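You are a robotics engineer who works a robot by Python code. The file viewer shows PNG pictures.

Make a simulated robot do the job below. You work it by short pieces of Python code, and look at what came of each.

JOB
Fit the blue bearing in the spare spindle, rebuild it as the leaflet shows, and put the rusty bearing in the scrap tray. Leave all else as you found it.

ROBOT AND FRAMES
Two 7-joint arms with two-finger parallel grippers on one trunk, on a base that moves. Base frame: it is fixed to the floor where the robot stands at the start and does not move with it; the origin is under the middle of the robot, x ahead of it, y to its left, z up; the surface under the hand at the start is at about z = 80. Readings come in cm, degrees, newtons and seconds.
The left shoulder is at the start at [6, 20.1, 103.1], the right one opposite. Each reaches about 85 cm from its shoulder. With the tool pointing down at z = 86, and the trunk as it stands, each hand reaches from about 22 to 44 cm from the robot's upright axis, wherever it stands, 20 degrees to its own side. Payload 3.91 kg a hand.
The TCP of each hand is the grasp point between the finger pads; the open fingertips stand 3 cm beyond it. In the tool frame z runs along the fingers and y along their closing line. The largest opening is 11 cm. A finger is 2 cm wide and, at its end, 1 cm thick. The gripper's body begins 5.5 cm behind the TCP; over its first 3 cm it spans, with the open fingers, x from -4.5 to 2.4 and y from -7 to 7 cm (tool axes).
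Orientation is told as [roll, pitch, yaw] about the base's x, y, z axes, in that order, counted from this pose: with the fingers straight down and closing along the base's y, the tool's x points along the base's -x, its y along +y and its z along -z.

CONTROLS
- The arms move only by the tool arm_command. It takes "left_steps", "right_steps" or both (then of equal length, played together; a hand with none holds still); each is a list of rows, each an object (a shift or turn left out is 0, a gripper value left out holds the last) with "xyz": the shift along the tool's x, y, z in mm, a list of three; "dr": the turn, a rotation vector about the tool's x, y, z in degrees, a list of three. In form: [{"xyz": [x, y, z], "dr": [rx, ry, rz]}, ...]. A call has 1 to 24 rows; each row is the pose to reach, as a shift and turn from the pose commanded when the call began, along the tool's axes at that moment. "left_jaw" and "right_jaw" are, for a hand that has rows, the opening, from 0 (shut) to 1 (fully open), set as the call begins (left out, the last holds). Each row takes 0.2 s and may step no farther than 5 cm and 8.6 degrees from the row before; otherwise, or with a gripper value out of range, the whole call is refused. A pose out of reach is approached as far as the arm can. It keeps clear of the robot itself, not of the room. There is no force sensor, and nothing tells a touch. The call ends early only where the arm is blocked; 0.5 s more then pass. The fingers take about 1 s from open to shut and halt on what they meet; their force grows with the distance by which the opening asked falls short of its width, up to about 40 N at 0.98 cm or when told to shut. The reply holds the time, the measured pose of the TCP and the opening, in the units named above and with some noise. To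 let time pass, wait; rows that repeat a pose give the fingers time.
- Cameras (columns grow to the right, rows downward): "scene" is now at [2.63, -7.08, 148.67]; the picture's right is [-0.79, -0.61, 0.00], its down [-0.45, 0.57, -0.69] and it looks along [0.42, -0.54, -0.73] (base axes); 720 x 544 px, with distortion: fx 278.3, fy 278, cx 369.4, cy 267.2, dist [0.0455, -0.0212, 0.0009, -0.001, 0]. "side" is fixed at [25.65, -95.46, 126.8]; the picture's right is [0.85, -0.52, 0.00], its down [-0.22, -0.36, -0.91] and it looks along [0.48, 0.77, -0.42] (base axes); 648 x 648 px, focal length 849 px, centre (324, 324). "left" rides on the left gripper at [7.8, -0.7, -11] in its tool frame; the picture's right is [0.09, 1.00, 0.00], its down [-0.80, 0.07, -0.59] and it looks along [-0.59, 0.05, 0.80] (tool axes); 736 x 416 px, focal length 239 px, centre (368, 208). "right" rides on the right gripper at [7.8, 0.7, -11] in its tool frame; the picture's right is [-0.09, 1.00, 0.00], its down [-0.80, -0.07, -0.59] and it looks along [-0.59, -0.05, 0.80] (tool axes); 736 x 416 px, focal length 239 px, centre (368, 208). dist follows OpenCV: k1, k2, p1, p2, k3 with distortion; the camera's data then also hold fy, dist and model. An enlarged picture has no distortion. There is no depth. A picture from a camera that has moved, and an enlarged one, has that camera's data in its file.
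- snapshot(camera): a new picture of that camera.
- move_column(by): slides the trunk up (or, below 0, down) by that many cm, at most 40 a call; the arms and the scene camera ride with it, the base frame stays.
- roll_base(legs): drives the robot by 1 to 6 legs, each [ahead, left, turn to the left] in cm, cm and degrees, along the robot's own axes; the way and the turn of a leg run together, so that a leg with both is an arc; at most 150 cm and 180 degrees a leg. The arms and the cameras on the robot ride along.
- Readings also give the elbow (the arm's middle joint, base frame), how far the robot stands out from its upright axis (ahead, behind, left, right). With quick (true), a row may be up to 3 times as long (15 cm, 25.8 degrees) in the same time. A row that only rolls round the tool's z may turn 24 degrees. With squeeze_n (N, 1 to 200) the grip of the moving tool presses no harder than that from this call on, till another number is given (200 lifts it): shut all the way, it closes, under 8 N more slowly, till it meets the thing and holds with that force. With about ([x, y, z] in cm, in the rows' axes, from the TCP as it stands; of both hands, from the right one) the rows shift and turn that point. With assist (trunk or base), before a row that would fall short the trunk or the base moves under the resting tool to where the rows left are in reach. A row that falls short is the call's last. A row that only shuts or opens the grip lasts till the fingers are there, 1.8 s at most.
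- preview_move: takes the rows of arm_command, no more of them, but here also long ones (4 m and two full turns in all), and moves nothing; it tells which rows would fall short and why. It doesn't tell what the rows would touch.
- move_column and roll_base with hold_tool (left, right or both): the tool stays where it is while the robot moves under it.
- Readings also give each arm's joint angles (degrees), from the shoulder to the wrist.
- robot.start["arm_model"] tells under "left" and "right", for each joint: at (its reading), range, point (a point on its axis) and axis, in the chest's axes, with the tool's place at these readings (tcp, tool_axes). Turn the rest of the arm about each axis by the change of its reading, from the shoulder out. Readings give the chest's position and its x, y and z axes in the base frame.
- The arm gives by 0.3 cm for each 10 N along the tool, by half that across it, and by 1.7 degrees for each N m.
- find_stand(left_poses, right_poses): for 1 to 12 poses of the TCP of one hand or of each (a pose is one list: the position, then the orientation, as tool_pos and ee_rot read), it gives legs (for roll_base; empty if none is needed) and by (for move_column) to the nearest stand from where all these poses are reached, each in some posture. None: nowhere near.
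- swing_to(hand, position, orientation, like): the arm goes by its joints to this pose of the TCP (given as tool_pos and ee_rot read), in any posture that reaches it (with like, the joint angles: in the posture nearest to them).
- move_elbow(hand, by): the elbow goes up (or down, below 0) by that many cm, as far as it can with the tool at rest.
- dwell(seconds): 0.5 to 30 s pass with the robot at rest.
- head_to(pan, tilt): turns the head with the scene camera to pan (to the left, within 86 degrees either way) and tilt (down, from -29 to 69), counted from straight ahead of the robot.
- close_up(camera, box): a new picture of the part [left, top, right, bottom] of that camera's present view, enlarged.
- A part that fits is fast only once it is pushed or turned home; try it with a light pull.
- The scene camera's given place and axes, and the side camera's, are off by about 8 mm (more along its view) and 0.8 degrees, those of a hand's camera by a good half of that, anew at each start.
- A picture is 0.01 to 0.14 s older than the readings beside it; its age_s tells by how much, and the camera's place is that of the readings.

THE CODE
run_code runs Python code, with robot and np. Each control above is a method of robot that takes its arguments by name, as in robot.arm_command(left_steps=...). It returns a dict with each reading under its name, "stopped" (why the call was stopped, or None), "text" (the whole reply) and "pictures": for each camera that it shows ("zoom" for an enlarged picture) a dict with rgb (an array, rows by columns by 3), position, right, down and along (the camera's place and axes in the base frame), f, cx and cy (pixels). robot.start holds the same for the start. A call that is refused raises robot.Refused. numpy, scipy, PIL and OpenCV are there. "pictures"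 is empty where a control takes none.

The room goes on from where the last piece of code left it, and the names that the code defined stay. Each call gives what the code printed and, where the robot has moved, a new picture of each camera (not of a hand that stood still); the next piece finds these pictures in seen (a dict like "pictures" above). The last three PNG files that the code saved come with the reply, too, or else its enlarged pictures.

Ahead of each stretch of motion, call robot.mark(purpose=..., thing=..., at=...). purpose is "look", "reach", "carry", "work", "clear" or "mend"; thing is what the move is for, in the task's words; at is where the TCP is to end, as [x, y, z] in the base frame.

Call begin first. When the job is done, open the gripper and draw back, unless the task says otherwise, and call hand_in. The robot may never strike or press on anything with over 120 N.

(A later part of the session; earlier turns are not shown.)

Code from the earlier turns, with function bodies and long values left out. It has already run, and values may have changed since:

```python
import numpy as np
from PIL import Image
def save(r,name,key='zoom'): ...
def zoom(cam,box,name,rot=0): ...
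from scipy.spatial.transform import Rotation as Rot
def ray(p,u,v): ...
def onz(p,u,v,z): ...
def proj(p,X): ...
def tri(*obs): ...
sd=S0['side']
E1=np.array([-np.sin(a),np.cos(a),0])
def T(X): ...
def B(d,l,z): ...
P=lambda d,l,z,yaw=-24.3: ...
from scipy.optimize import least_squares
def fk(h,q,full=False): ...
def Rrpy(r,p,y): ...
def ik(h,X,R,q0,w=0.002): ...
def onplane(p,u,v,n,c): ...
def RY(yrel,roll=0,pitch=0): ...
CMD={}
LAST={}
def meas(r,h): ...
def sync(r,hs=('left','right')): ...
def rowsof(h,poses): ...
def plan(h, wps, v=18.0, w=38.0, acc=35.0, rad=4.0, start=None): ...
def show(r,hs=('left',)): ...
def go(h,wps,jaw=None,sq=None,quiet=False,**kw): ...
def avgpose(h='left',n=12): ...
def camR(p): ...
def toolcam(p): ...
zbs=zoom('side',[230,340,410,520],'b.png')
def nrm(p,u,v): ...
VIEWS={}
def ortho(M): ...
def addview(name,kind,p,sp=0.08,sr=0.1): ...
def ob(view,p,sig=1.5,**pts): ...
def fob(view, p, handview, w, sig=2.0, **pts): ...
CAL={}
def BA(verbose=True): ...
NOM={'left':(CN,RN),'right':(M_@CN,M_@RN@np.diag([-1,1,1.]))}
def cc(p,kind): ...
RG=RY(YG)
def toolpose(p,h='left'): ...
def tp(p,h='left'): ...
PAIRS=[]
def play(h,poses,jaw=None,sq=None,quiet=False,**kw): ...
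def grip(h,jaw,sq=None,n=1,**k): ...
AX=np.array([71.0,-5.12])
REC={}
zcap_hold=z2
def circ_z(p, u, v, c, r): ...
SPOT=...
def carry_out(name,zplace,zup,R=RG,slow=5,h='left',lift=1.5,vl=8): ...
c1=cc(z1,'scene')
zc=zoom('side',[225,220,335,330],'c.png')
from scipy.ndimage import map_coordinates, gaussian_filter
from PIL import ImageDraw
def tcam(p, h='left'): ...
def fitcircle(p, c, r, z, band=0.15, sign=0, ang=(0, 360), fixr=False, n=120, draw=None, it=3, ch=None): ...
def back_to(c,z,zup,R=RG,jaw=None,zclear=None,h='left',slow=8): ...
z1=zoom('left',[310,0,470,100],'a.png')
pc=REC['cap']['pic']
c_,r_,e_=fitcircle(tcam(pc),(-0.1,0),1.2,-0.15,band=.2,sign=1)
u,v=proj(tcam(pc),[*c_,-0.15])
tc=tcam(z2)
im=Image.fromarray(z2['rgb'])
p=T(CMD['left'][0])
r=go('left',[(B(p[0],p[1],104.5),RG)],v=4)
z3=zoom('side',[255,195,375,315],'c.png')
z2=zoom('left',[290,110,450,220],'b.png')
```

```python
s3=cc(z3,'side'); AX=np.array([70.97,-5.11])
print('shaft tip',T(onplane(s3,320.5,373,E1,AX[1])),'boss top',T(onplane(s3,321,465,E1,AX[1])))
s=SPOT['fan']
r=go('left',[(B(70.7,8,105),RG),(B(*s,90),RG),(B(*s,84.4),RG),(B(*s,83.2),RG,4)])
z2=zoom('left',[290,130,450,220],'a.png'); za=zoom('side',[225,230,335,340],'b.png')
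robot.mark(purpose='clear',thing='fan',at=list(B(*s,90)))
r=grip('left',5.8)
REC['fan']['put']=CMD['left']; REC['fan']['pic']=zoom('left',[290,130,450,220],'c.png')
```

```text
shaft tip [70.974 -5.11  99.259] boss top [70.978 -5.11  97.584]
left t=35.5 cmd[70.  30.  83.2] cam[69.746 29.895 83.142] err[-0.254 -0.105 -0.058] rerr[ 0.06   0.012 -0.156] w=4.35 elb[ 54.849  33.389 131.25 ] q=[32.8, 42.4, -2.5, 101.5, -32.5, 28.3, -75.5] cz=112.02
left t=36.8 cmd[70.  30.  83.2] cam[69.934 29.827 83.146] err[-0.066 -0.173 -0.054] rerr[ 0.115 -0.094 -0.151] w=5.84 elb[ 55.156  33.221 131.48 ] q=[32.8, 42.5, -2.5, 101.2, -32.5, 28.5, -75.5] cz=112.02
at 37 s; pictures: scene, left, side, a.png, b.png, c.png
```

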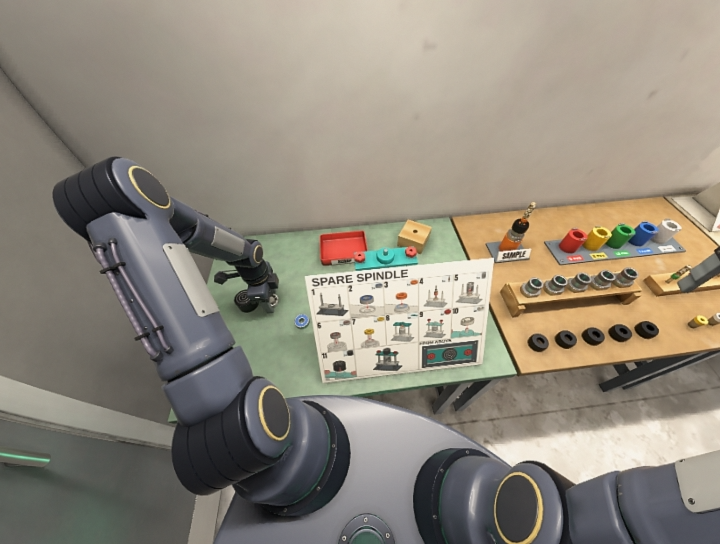

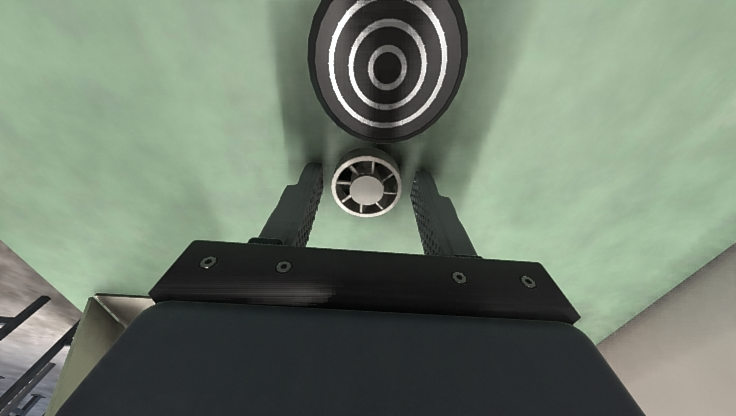

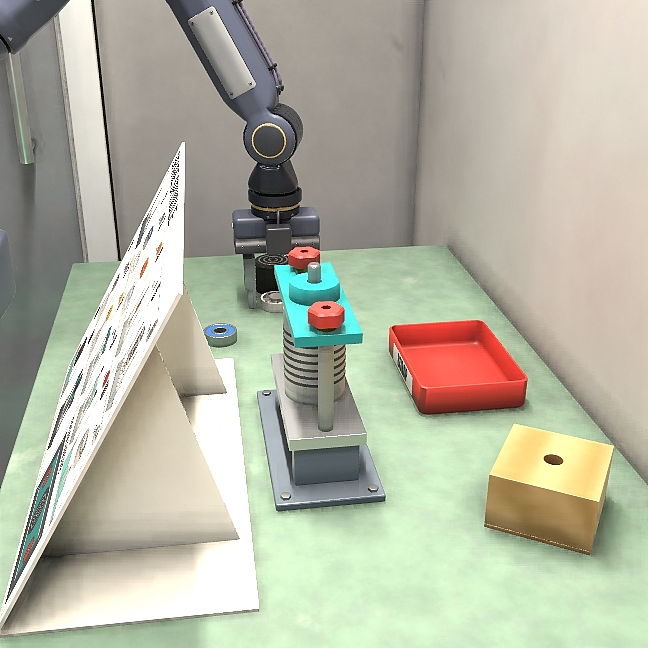

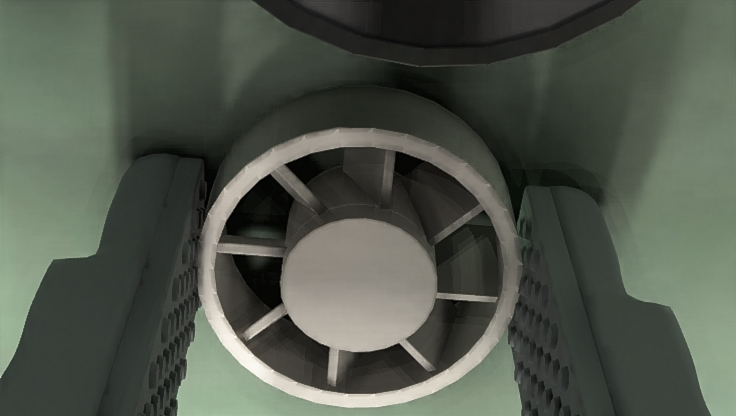

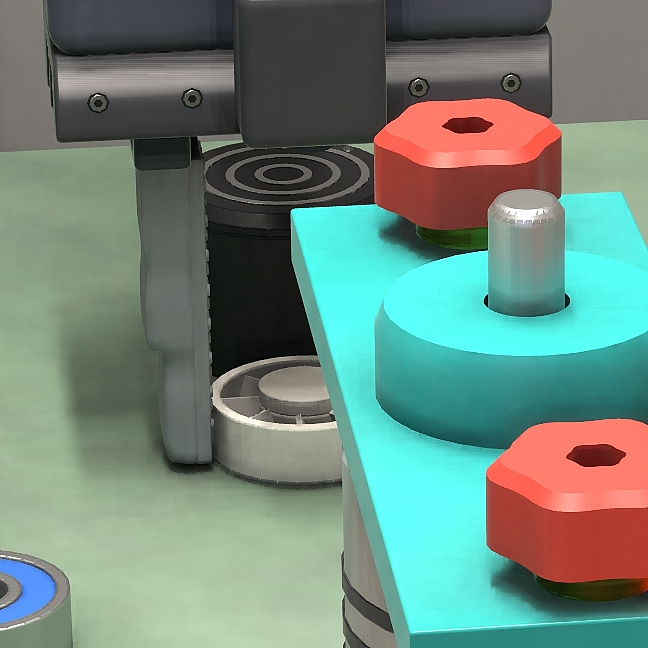

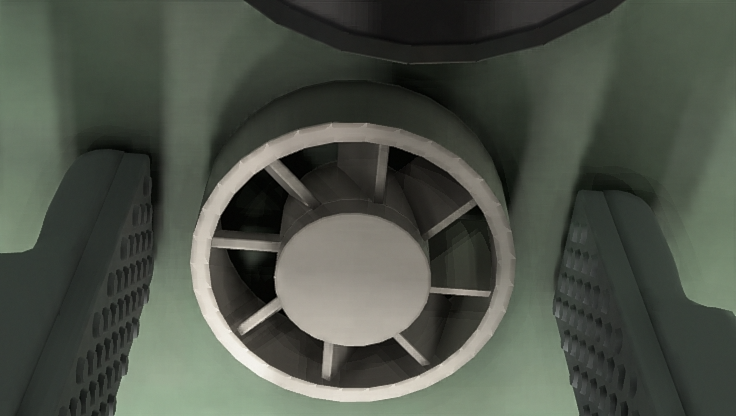

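```python
KL=np.array([70.81,1.87]); KR=np.array([71.13,-12.11])
YK=-178.7
robot.mark(purpose='reach',thing='left red knob',at=list(B(*KL,99.6)))
p=T(CMD['left'][0])
ps=plan('left',[(B(p[0],p[1],91),None),(B(70.5,12,105),RY(-160)),(B(*KL,105),RY(YK)),(B(*KL,101.5),RY(YK)),(B(*KL,99.6),RY(YK),6)],w=40)
print(len(ps)); 
r=play('left',ps+[ps[-1]]*2,jaw=5.0)
z3=zoom('side',[250,205,360,315],'c.png'); z2=zoom('left',[300,130,440,220],'b.png'); z1=zoom('scene',[330,220,410,280],'a.png')
```

```text
19
left t=41.6 cmd[70.81  1.87 99.6 ] cam[70.655  1.627 99.48 ] err[-0.155 -0.243 -0.12 ] rerr[ 0.281 -0.04   0.02 ] w=4.99 elb[ 55.078  24.474 134.74 ] q=[8.7, 41.1, 25.5, 91.7, -41.8, 62.3, -122.7] cz=112.08
at 42 s; pictures: scene, left, side, c.png, b.png, a.png
```

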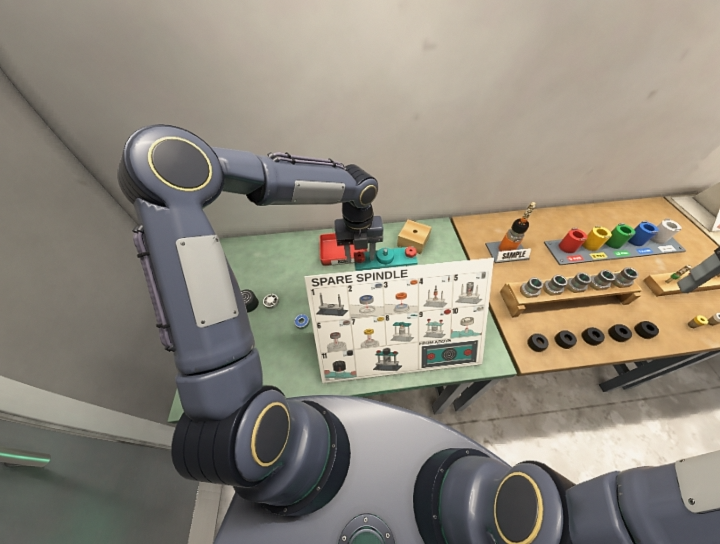

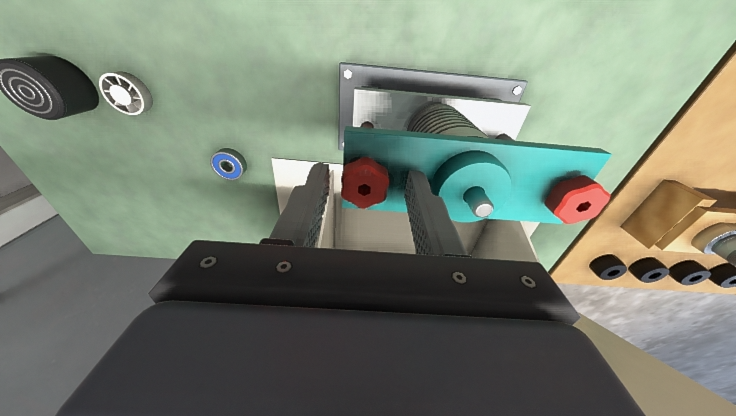

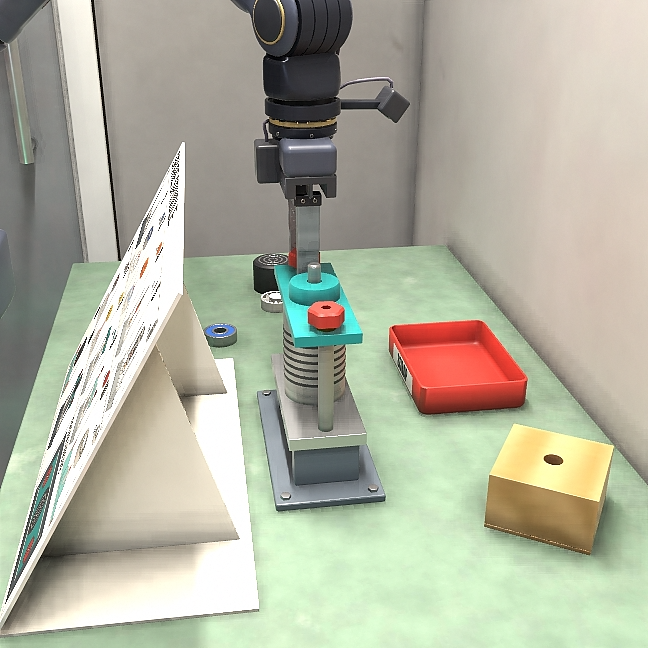

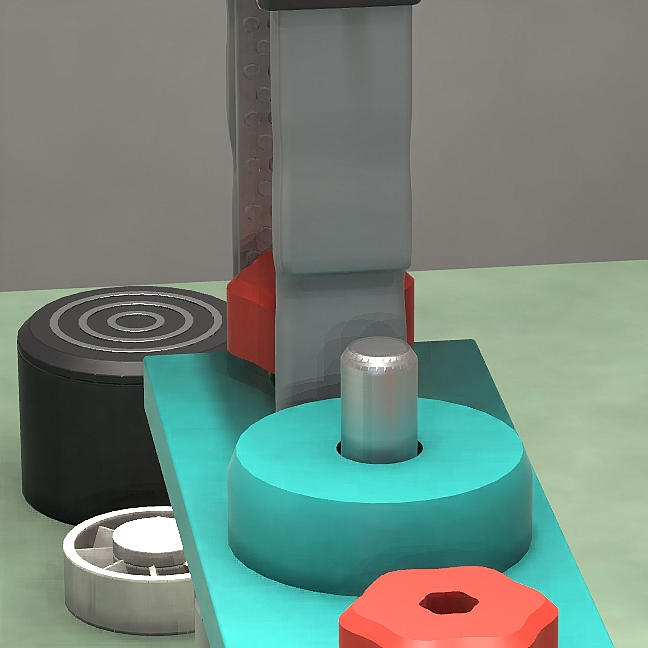

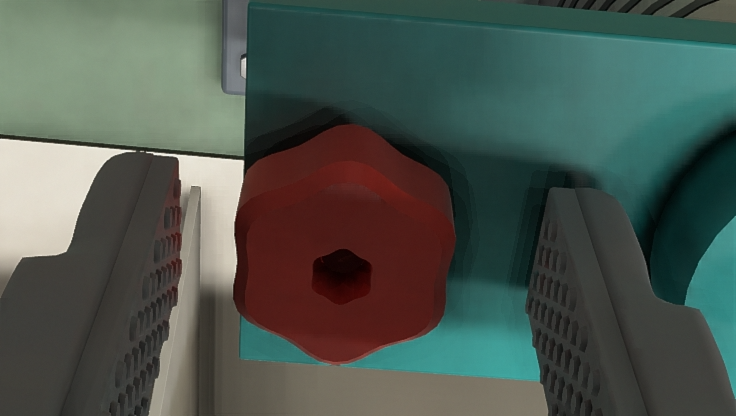

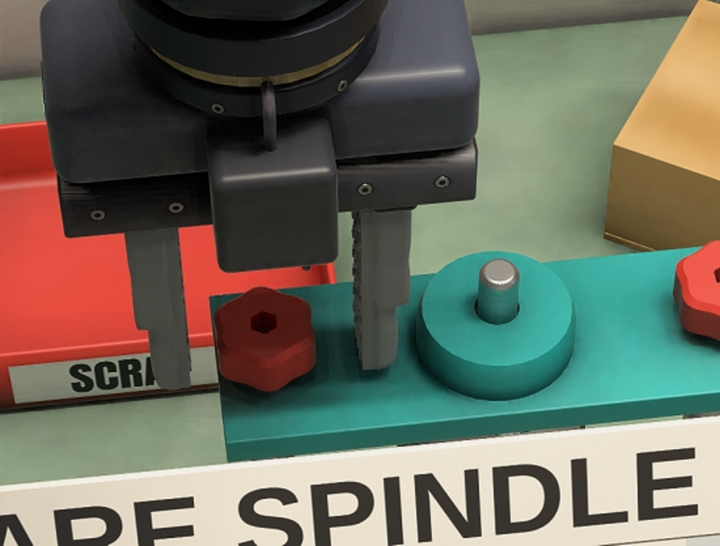

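```python
zA=zoom('left',[440,130,620,232],'a.png'); zB=zoom('left',[190,125,310,193],'b.png'); zC=zoom('left',[330,50,550,174],'c.png')
tc=tcam(z2); print('knob in tool',onz(tc,342,277,99.5-98.0))
```

```text
knob in tool [ 0.169 -0.24   1.5  ]
at 42 s; pictures: a.png, b.png, c.png
```

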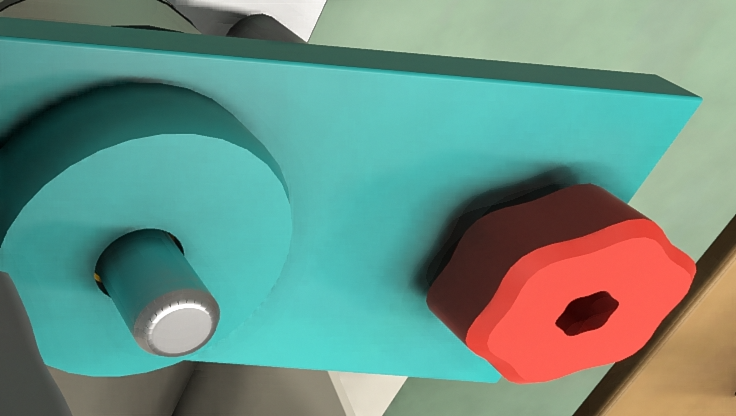

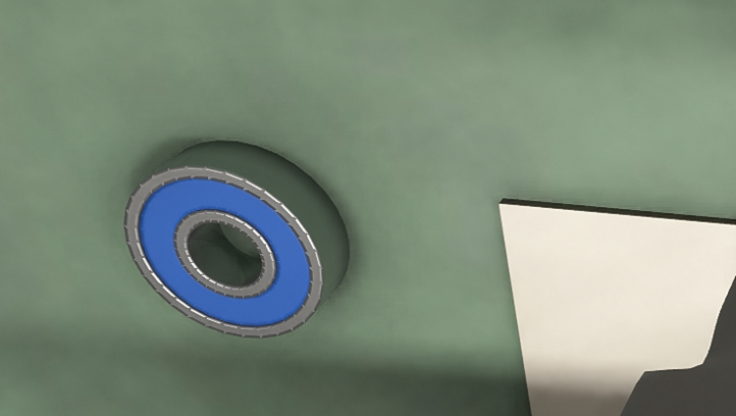

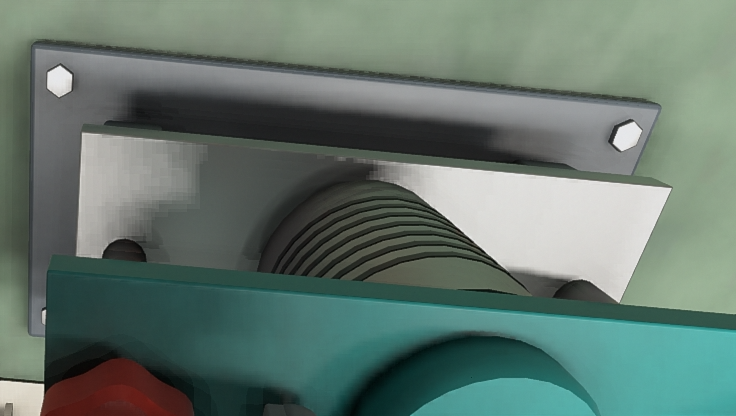

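```python
addview('L7','left',z2,0.06,0.12)
ob('L7',z2,kL=(342,277),plFL=(240,359),plFR=(249,9))
ob('L7',zA,kR=(587,313.5),plNR=(703,98.5),plNL=(498,383),tip=(182,329))
ob('L7',zB,sig=2.5,blue=(225,254)); ob('L7',zC,boltFR=(60,81),boltNR=(627,136),bpNR=(672,187.5))
ob('side',zbs,boltNR=(515,530),bpNR=(492,336)); ob('side',z3,tip=(379,347),plFR=(474,339.5)); ob('sc2',z1,tip=(499,271))
BA()
print('knob in tool',onz(tcam(z2),342,277,99.5-98.0))
```

```text
left [ 0.13  -0.118  0.083  0.276 -0.502 -0.043] +- [0.036 0.033 0.059 0.115 0.121 0.081]
right [ 0. -0.  0.  0.  0.  0.] +- [0.3  0.3  0.3  0.35 0.35 0.35]
side [-0.141  0.259 -0.757 -0.099  0.098 -0.065] +- [0.137 0.247 0.257 0.177 0.086 0.114]
scene [ 0.768  0.885  1.089 -0.644 -0.526 -0.242] +- [0.24  0.239 0.391 0.183 0.186 0.236]
fin [0.969 0.084]
L2 [-0.013  0.03   0.007  0.079 -0.042  0.052]
L0 [ 0.016  0.012  0.012  0.007 -0.014  0.005]
L3 [-0.016  0.012 -0.037  0.02   0.096 -0.066]
L4 [-0.008  0.004 -0.001  0.003  0.006 -0.005]
L5 [-0. -0.  0. -0. -0.  0.]
L6 [-0.004 -0.032 -0.037 -0.005  0.033  0.027]
L7 [ 0.049 -0.007  0.089 -0.056 -0.007 -0.069]
bA [ 88.718 -12.451  85.317] [0.091 0.085 0.1  ]
bB [ 96.302 -17.214  85.32 ] [0.109 0.105 0.106]
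bC [ 91.56  -24.795  85.356] [0.104 0.116 0.106]
bD [ 83.992 -20.036  85.318] [0.087 0.097 0.099]
blue [61.992 20.24  81.151] [0.069 0.133 0.148]
boltFL [66.724  4.279 80.926] [0.057 0.066 0.115]
boltFR [74.732  4.488 80.673] [0.068 0.062 0.273]
boltNR [ 75.169 -14.514  80.894] [0.074 0.079 0.099]
bpNR [ 74.627 -13.48   86.043] [0.067 0.071 0.083]
cap [ 70.955  -5.104 100.397] [0.041 0.043 0.051]
capT [69.947 36.754 84.142] [0.074 0.107 0.128]
fanhub [70.947 -5.103 99.636] [0.041 0.045 0.047]
hole [ 90.132 -18.609  85.355] [0.093 0.099 0.099]
kL [70.787  1.889 97.95 ] [0.038 0.041 0.053]
kR [ 71.118 -12.121  97.977] [0.05  0.055 0.052]
plFL [67.874  3.301 96.038] [0.038 0.046 0.062]
plFR [73.62   3.435 96.051] [0.044 0.043 0.061]
plNL [ 68.27  -13.692  96.042] [0.056 0.059 0.057]
plNR [ 74.042 -13.533  96.042] [0.053 0.061 0.057]
stand [ 63.943 -27.698  80.166] [0.102 0.107 0.122]
tip [70.959 -5.152 99.24 ] [0.044 0.044 0.046]
rms 0.4208754933932886 []
knob in tool [ 0.166 -0.241  1.5  ]
at 42 s; pictures: none, as the robot has not moved
```

```python
KL=np.array([70.79,1.89]); KR=np.array([71.12,-12.12]); AX=np.array([70.955,-5.115])
cK=KL+[0.12,0.17]
r=play('left',[(B(*cK,99.65),RY(YK))]*2)
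r=grip('left',0,35)
def turn(h,c,y0,y1,z0,z1,step=20.,**k):
    n=int(np.ceil(abs(y1-y0)/step))+1
    s=np.r_[0.5,np.ones(max(n-2,0)),0.5][:max(n,1)] if n>1 else np.ones(1); s=np.cumsum(s)/s.sum()
    ps=[(B(*c,z0+(z1-z0)*t),RY(y0+(y1-y0)*t)) for t in s]
    return ps
za=zoom('scene',[330,220,410,280],'a.png'); k0=robot.close_up(camera='left',box=[300,130,440,220])['pictures']['zoom']
robot.mark(purpose='work',thing='left red knob (unscrew)',at=list(B(*cK,99.65)))
ps=turn('left',cK,YK,YK+90,99.65,99.65,step=12)
print(robot.preview_move(left_steps=rowsof('left',ps))['text'])
r=play('left',ps)
z3=zoom('side',[250,205,360,315],'c.png'); z2=zoom('left',[300,130,440,220],'b.png'); Image.fromarray(k0['rgb']).save('a.png')
```

```text
left t=42.1 cmd[70.91  2.06 99.65] cam[70.855  1.861 99.624] err[-0.055 -0.199 -0.026] rerr[ 0.204 -0.023  0.069] w=4.99 elb[ 54.938  24.542 135.05 ] q=[8.8, 41.0, 25.5, 91.6, -41.8, 62.4, -123.0] cz=112.08
left t=43.7 cmd[70.91  2.06 99.65] cam[70.871  1.83  99.585] err[-0.039 -0.23  -0.065] rerr[0.15  0.271 0.131] w=3.13 elb[ 54.938  24.542 135.05 ] q=[9.0, 41.1, 25.5, 91.3, -41.6, 62.6, -123.2] cz=112.08
every row is in reach
left t=45.9 cmd[70.91  2.06 99.65] cam[70.801  2.015 99.614] err[-0.109 -0.045 -0.036] rerr[0.103 0.161 0.164] w=3.12 elb[ 52.52   21.124 137.6  ] q=[-3.8, 38.5, 6.5, 91.7, -28.8, 57.0, -42.1] cz=112.08
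at 46 s; pictures: scene, left, side, c.png, b.png, a.png
```

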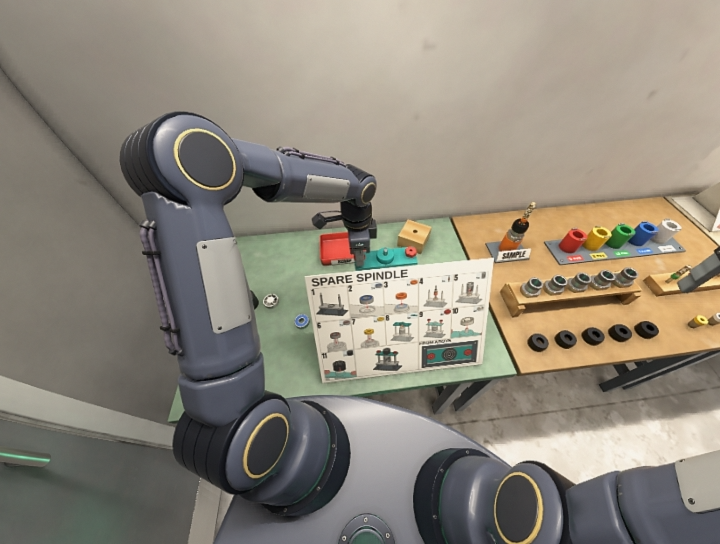

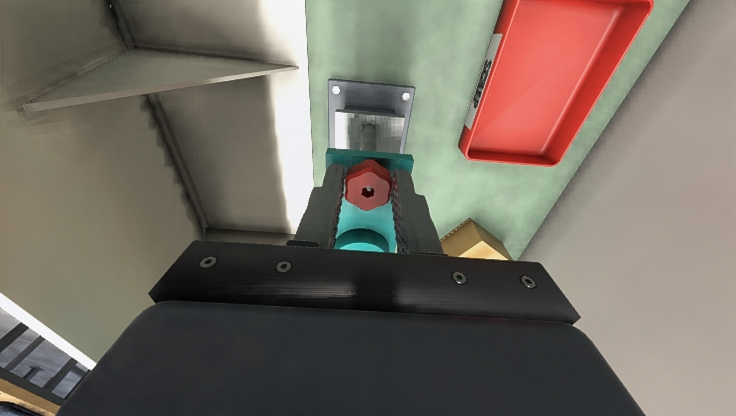

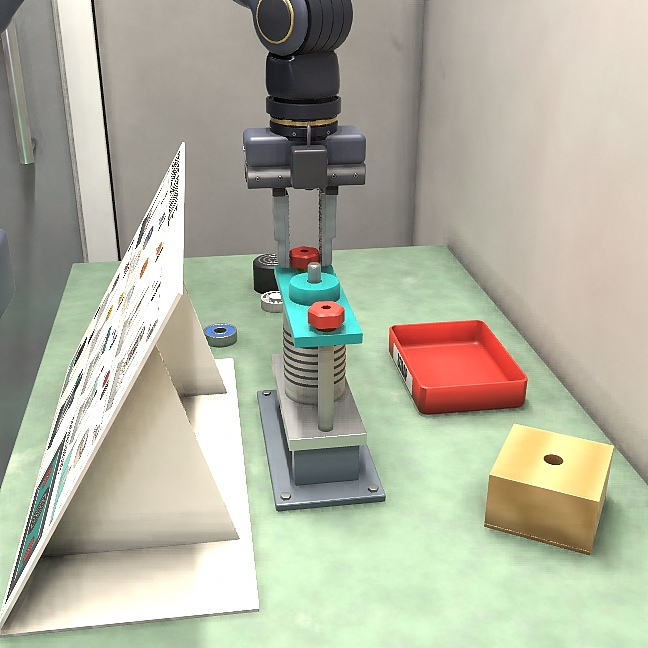

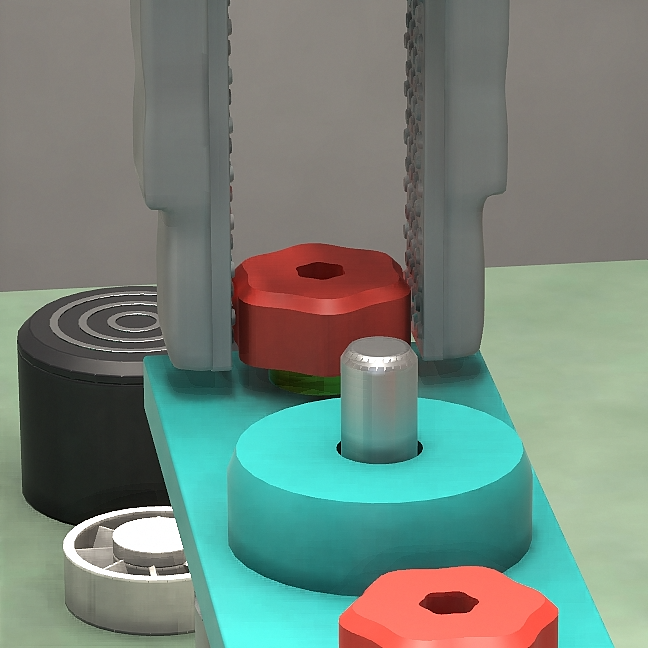

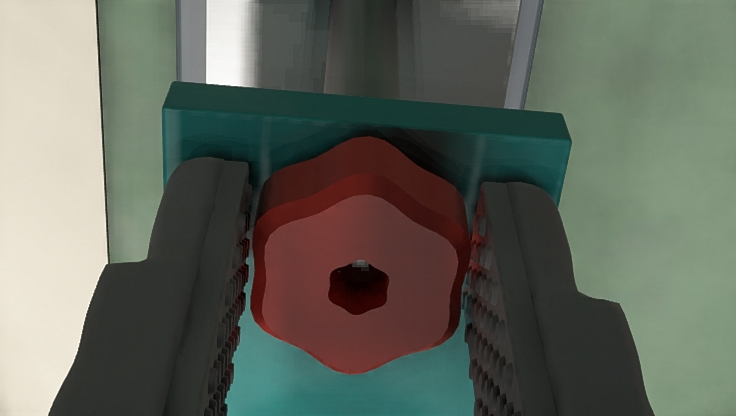

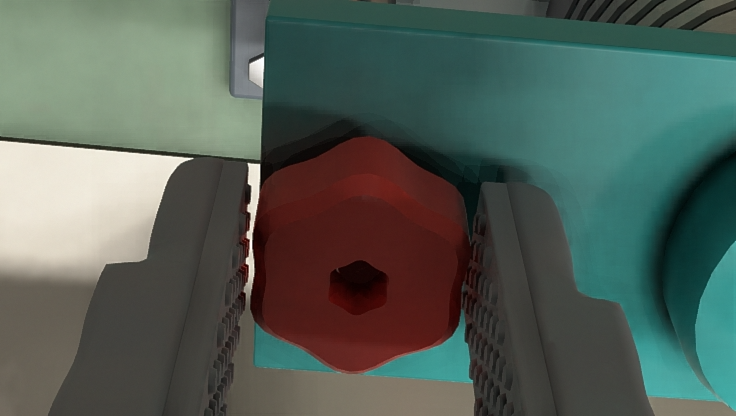

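```python
cK=KL+[0.1,0.08]
ps=turn('left',cK,YK+90,YK+270,99.75,99.9,step=16)
print(robot.preview_move(left_steps=rowsof('left',ps))['text'])
r=play('left',ps); print([l for l in r['text'].split('\n') if 'allow' in l])
z3=zoom('side',[250,205,360,315],'c.png'); z2=zoom('left',[300,130,440,220],'b.png'); z1=zoom('scene',[330,220,410,280],'a.png')
```

```text
left hand would fall short: row 13 (row 13: joint 7 at its end (1 is at the shoulder); short by 0.0 cm and 22.0 degrees; another posture of the arm reaches the last pose; with assist the robot looks for a place from which the rows are in reach)
left t=48.8 cmd[70.89  1.97 99.9 ] cam[70.725  1.908 99.614] err[-0.165 -0.062 -0.286] rerr[-0.199  0.071  0.007] w=3.12 elb[ 47.863  11.44  139.34 ] q=[-32.0, 43.2, -35.2, 91.8, 4.3, 52.4, 113.2] cz=112.09
["left joints allow a turn about the tool's z of: [330.0, -100.0]"]
at 49 s; pictures: scene, left, side, c.png, b.png, a.png
```

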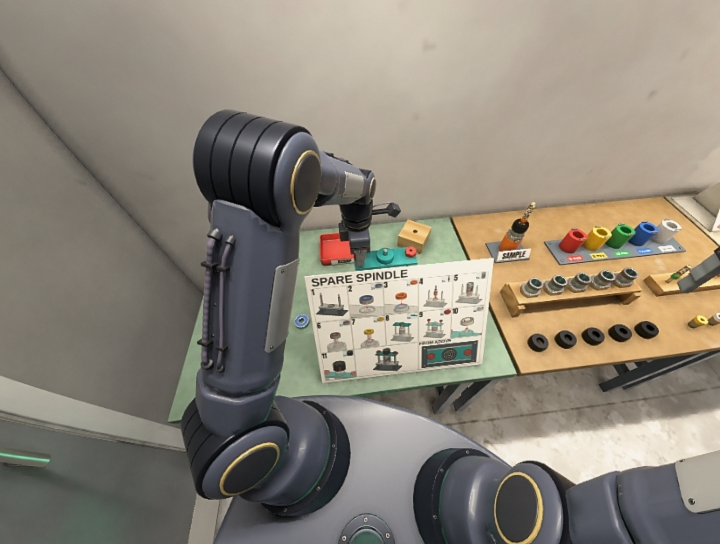

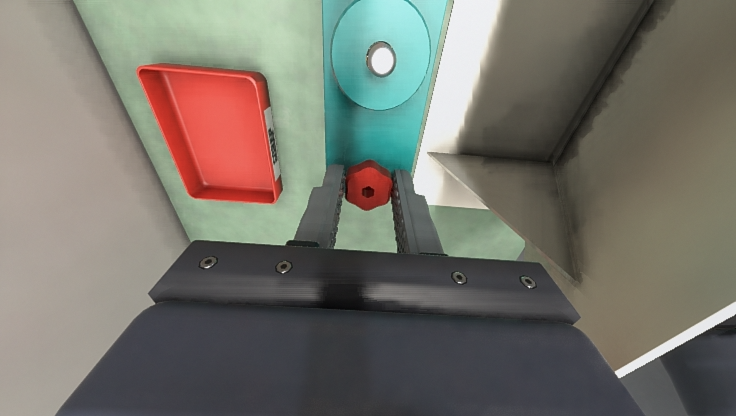

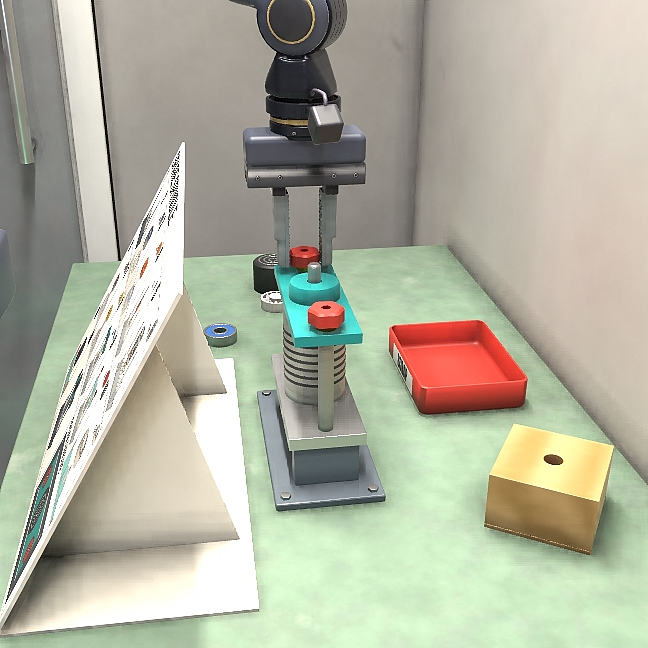

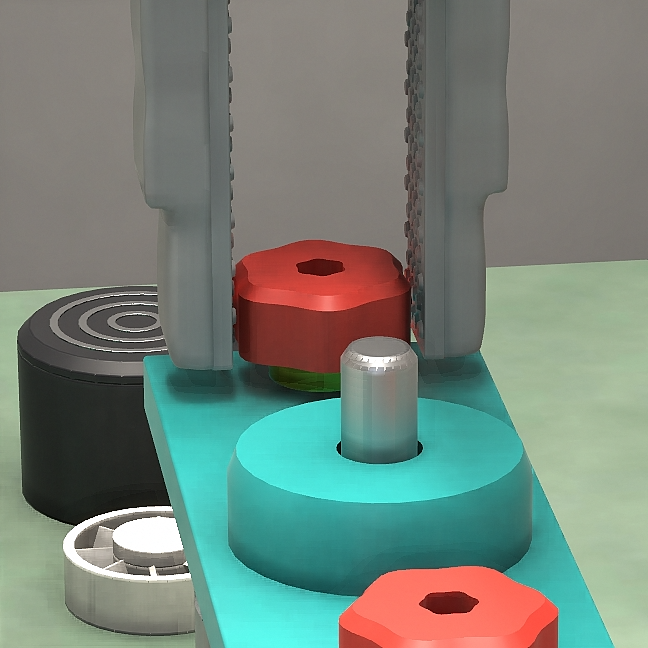

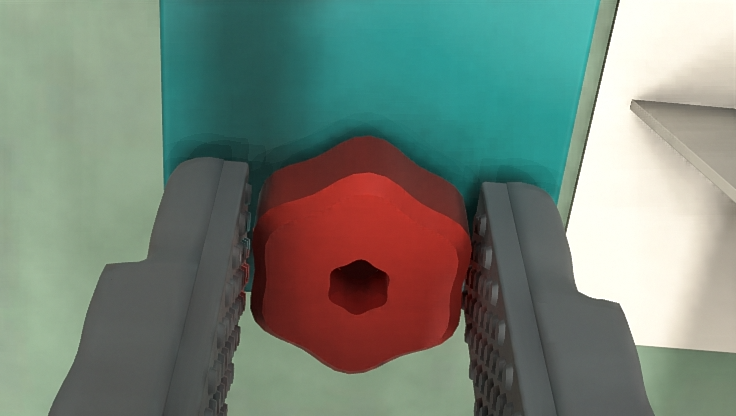

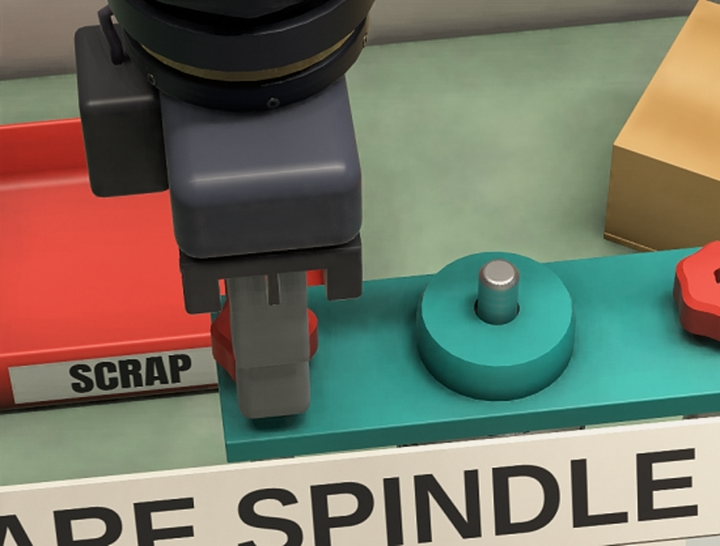

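```python
ST=dict(yaw=YK+270)
def spin(h,c,y1,z1,step=22.,hold=0,jaw=None,sq=None,quiet=True,zr=None):
    y0=ST['yaw']; p0,Rc=CMD[h]; p1=B(*c,z1)
    n=max(2,int(np.ceil(abs(y1-y0)/step))+1); s=np.r_[0.5,np.ones(n-2),0.5]; s=np.cumsum(s)/s.sum(); s=np.r_[s,np.ones(hold)]
    sz=s if zr is None else np.minimum(1,s/zr)
    rows=[]
    for t,u in zip(s,sz):
        dp=(p1-p0)*np.array([t,t,u]); rows.append({'xyz':[float(x) for x in Rc.T@dp*10],'dr':[0,0,float(-(y1-y0)*t)]})
    a={h+'_steps':rows}
    if jaw is not None: a[h+'_jaw']=jaw/11.
    if sq is not None: a['squeeze_n']=sq
    r=robot.arm_command(**a); LAST['r']=r
    if r['stopped'] or 'short' in r['text']: print(r['text'])
    if r['stopped']: raise RuntimeError('stopped')
    CMD[h]=(p1,RY(y1)); ST['yaw']=y1
    p=r['pictures'][h]; Xc,Rc2=toolpose(p,h); LAST[h]=(Xc,Rc2); LAST['pic'+h]=p; X,R=meas(r,h)
    PAIRS.append((h,R.T@(p['position']-X),ortho(R.T@camR(p))))
    e=T((Xc+X)/2-p1); er=(T(Rot.from_matrix(Rc2@CMD[h][1].T).as_rotvec(degrees=True))+T(Rot.from_matrix(R@CMD[h][1].T).as_rotvec(degrees=True)))/2
    if not quiet: print(f"t={r['time_s']} yaw={y1:.0f} z={z1:.2f} err{e} rerr{er} w={r[h+'_grip_width']} q7={r[h+'_joint angles'][6]} elb{T(r[h+'_elbow'])}")
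    return r,e,er
def knobz(K,name=None):
    # height of the knob's top from its topmost red outline in the side camera
    u,v=proj(cc(sd,'side'),B(*K,98.2)); z=robot.close_up(camera='side',box=[int(u)-54,int(v)-60,int(u)+54,int(v)+48])['pictures']['zoom']
    if name: Image.fromarray(z['rgb']).save(name)
    return z
ZK=99.62; PIT=0.125; YA,YB=-220.,140.
turns=0.75
r,e,er=spin('left',cK,YB,ZK+0.11+0.33,quiet=False); turns+=(YB-YK-270)/360
def unscrew_stroke(c,zk):
    grip('left',4.6,quiet=True)
    spin('left',c,YA,zk)
    r=grip('left',0,35,quiet=True)
    return spin('left',c,YB,zk+PIT+0.33,quiet=False,zr=0.4)
knobz(KL,'a.png')
r,e,er=unscrew_stroke(cK,ZK+turns*PIT); turns+=1
knobz(KL,'b.png'); z2=zoom('left',[300,130,440,220],'c.png'); print(turns)
```

```text
Traceback (most recent call last):
  File "code33", line 29, in <module>
    r,e,er=spin('left',cK,YB,ZK+0.11+0.33,quiet=False); turns+=(YB-YK-270)/360
           ~~~~^^^^^^^^^^^^^^^^^^^^^^^^^^^^^^^^^^^^^^^
  File "code33", line 17, in spin
    p=r['pictures'][h]; Xc,Rc2=toolpose(p,h); LAST[h]=(Xc,Rc2); LAST['pic'+h]=p; X,R=meas(r,h)
      ~~~~~~~~~~~~~^^^
KeyError: 'left'
at 50 s; pictures: scene, left, side
```

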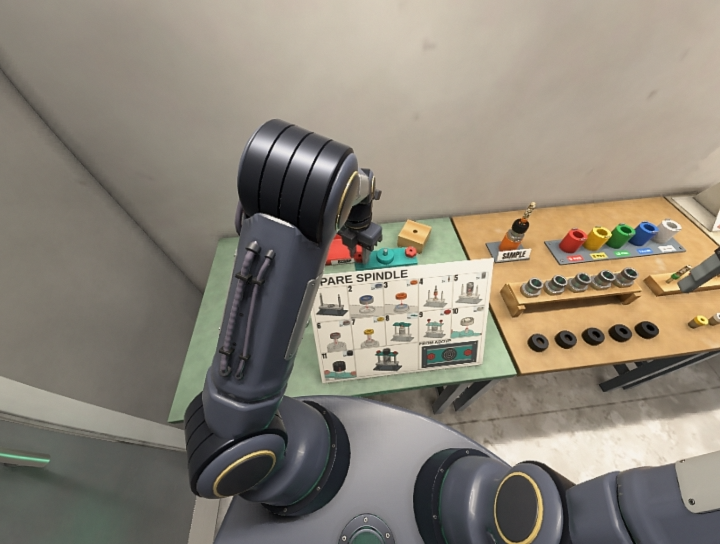

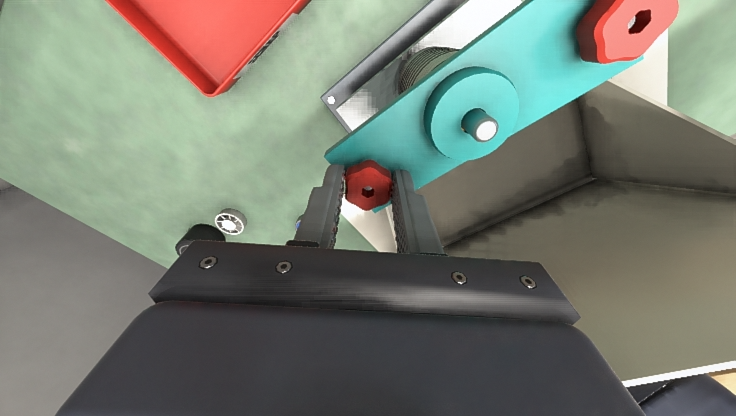

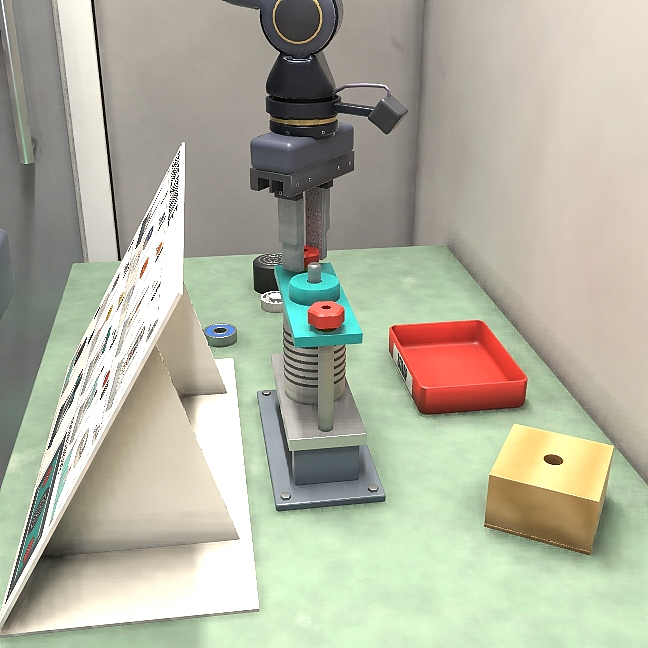

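```python
def spin(h,c,y1,z1,step=22.,hold=0,jaw=None,sq=None,quiet=True,zr=None):
    y0=ST['yaw']; p0,Rc=CMD[h]; p1=B(*c,z1)
    n=max(2,int(np.ceil(abs(y1-y0)/step))+1); s=np.r_[0.5,np.ones(n-2),0.5]; s=np.cumsum(s)/s.sum(); s=np.r_[s,np.ones(hold)]
    sz=s if zr is None else np.minimum(1,s/zr)
    rows=[]
    for t,u in zip(s,sz):
        dp=(p1-p0)*np.array([t,t,u]); rows.append({'xyz':[float(x) for x in Rc.T@dp*10],'dr':[0,0,float(-(y1-y0)*t)]})
    a={h+'_steps':rows}
    if jaw is not None: a[h+'_jaw']=jaw/11.
    if sq is not None: a['squeeze_n']=sq
    r=robot.arm_command(**a); LAST['r']=r
    if r['stopped'] or 'short' in r['text']: print(r['text'])
    if r['stopped']: raise RuntimeError('stopped')
    CMD[h]=(p1,RY(y1)); ST['yaw']=y1
    return status(h,quiet)
def status(h='left',quiet=False):
    r=LAST['r']; p1=CMD[h][0]
    p=robot.snapshot(camera=h)['pictures'][h]; Xc,Rc2=toolpose(p,h); LAST[h]=(Xc,Rc2); LAST['pic'+h]=p; X,R=meas(r,h)
    PAIRS.append((h,R.T@(p['position']-X),ortho(R.T@camR(p))))
    e=T((Xc+X)/2-p1); er=(T(Rot.from_matrix(Rc2@CMD[h][1].T).as_rotvec(degrees=True))+T(Rot.from_matrix(R@CMD[h][1].T).as_rotvec(degrees=True)))/2
    if not quiet: print(f"t={r['time_s']} yaw={ST['yaw']:.0f} z={p1[2]:.2f} err{e} rerr{er} w={r[h+'_grip_width']} q7={r[h+'_joint angles'][6]} elb{T(r[h+'_elbow'])}")
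    return r,e,er
def unscrew_stroke(c,zk):
    grip('left',4.6,quiet=True)
    spin('left',c,YA,zk,quiet=False)
    r=grip('left',0,35,quiet=True)
    return spin('left',c,YB,zk+PIT+0.33,quiet=False,zr=0.4)
turns=0.75+(YB-YK-270)/360
r,e,er=status(); knobz(KL,'a.png')
print(np.mean([p[1] for p in PAIRS],0),np.std([p[1] for p in PAIRS],0),len(PAIRS))
if e[2]<-0.17:
    r,e,er=unscrew_stroke(cK,ZK+turns*PIT); turns+=1
knobz(KL,'b.png'); z2=zoom('left',[300,130,440,220],'c.png'); print(turns)
```

```text
t=49.9 yaw=140 z=100.06 err[-0.049 -0.004 -0.322] rerr[ 0.036 -0.093  0.327] w=3.12 q7=153.2 elb[ 45.717   7.662 139.06 ]
[  7.74   -0.689 -10.911] [0.092 0.08  0.055] 17
t=55.6 yaw=-220 z=99.73 err[-0.185 -0.02   0.04 ] rerr[ 0.225  0.177 -0.284] w=4.58 q7=-161.7 elb[ 55.544  26.067 133.64 ]
t=60.8 yaw=140 z=100.19 err[-0.088 -0.042 -0.327] rerr[ 0.029 -0.101  0.212] w=3.08 q7=154.0 elb[ 46.239   8.282 138.88 ]
1.8852777777777776
at 61 s; pictures: scene, side, a.png, b.png, c.png
```

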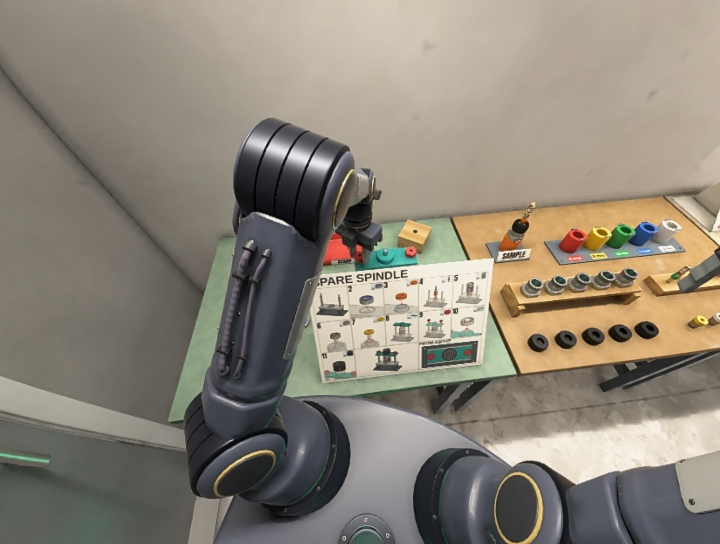

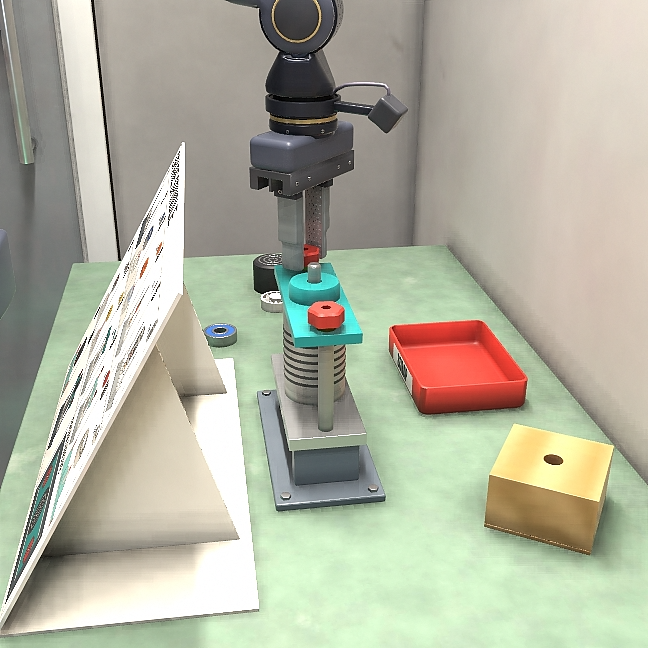

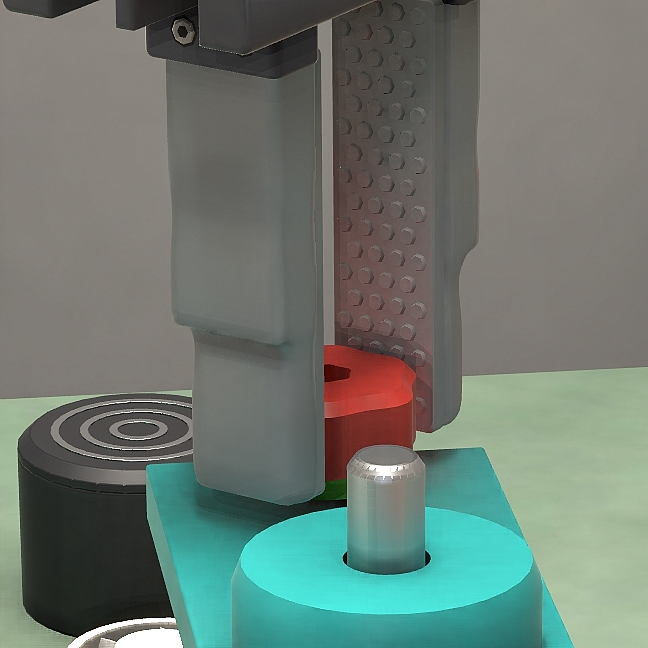

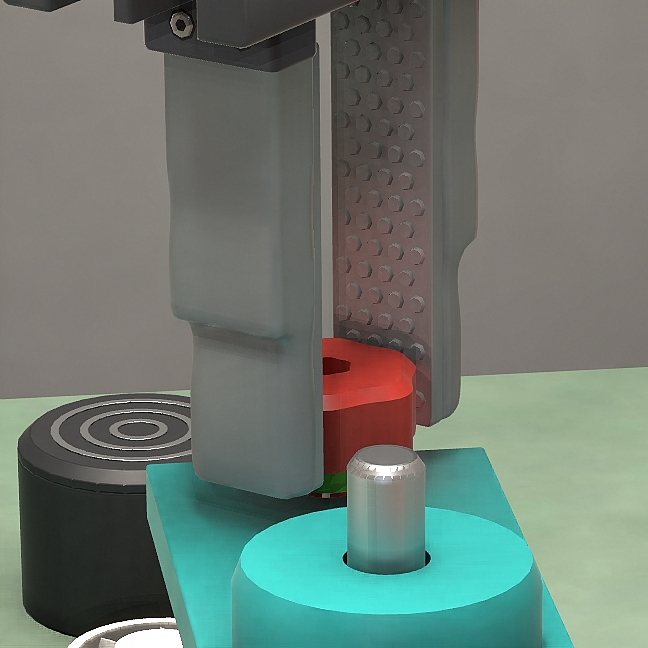

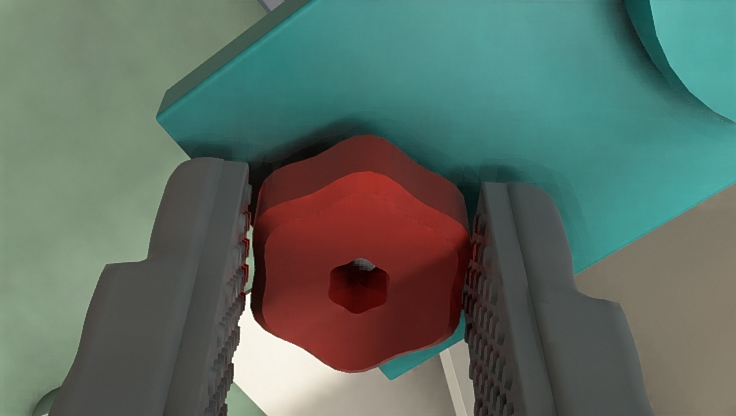

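```python
for i in range(3):
    r,e,er=unscrew_stroke(cK,ZK+turns*PIT); turns+=1
    knobz(KL,'abc'[i]+'.png')
    if e[2]>-0.17: break
print(turns); z2=zoom('left',[300,130,440,220],'d.png')
```

```text
t=65.8 yaw=-220 z=99.86 err[-0.119 -0.155  0.001] rerr[-0.089  0.079 -0.102] w=4.56 q7=-161.4 elb[ 55.821  26.4   133.63 ]
t=71.1 yaw=140 z=100.31 err[-0.219 -0.053 -0.319] rerr[0.152 0.225 0.236] w=3.06 q7=154.7 elb[ 46.24    8.085 139.08 ]
t=75.9 yaw=-220 z=99.98 err[-0.161 -0.063  0.003] rerr[ 0.18   0.067 -0.292] w=4.58 q7=-161.4 elb[ 55.58   26.401 133.65 ]
t=81.0 yaw=140 z=100.44 err[-0.164  0.034 -0.254] rerr[0.107 0.107 0.064] w=3.07 q7=155.3 elb[ 46.475   8.827 139.09 ]
t=86.1 yaw=-220 z=100.11 err[-0.155 -0.08  -0.081] rerr[ 0.018  0.252 -0.092] w=4.57 q7=-161.3 elb[ 55.682  26.392 133.26 ]
t=91.4 yaw=140 z=100.56 err[-0.165 -0.028 -0.058] rerr[0.397 0.198 0.156] w=3.09 q7=156.1 elb[ 46.006   9.186 139.07 ]
4.885277777777778
at 91 s; pictures: scene, left, side, b.png, c.png, d.png
```

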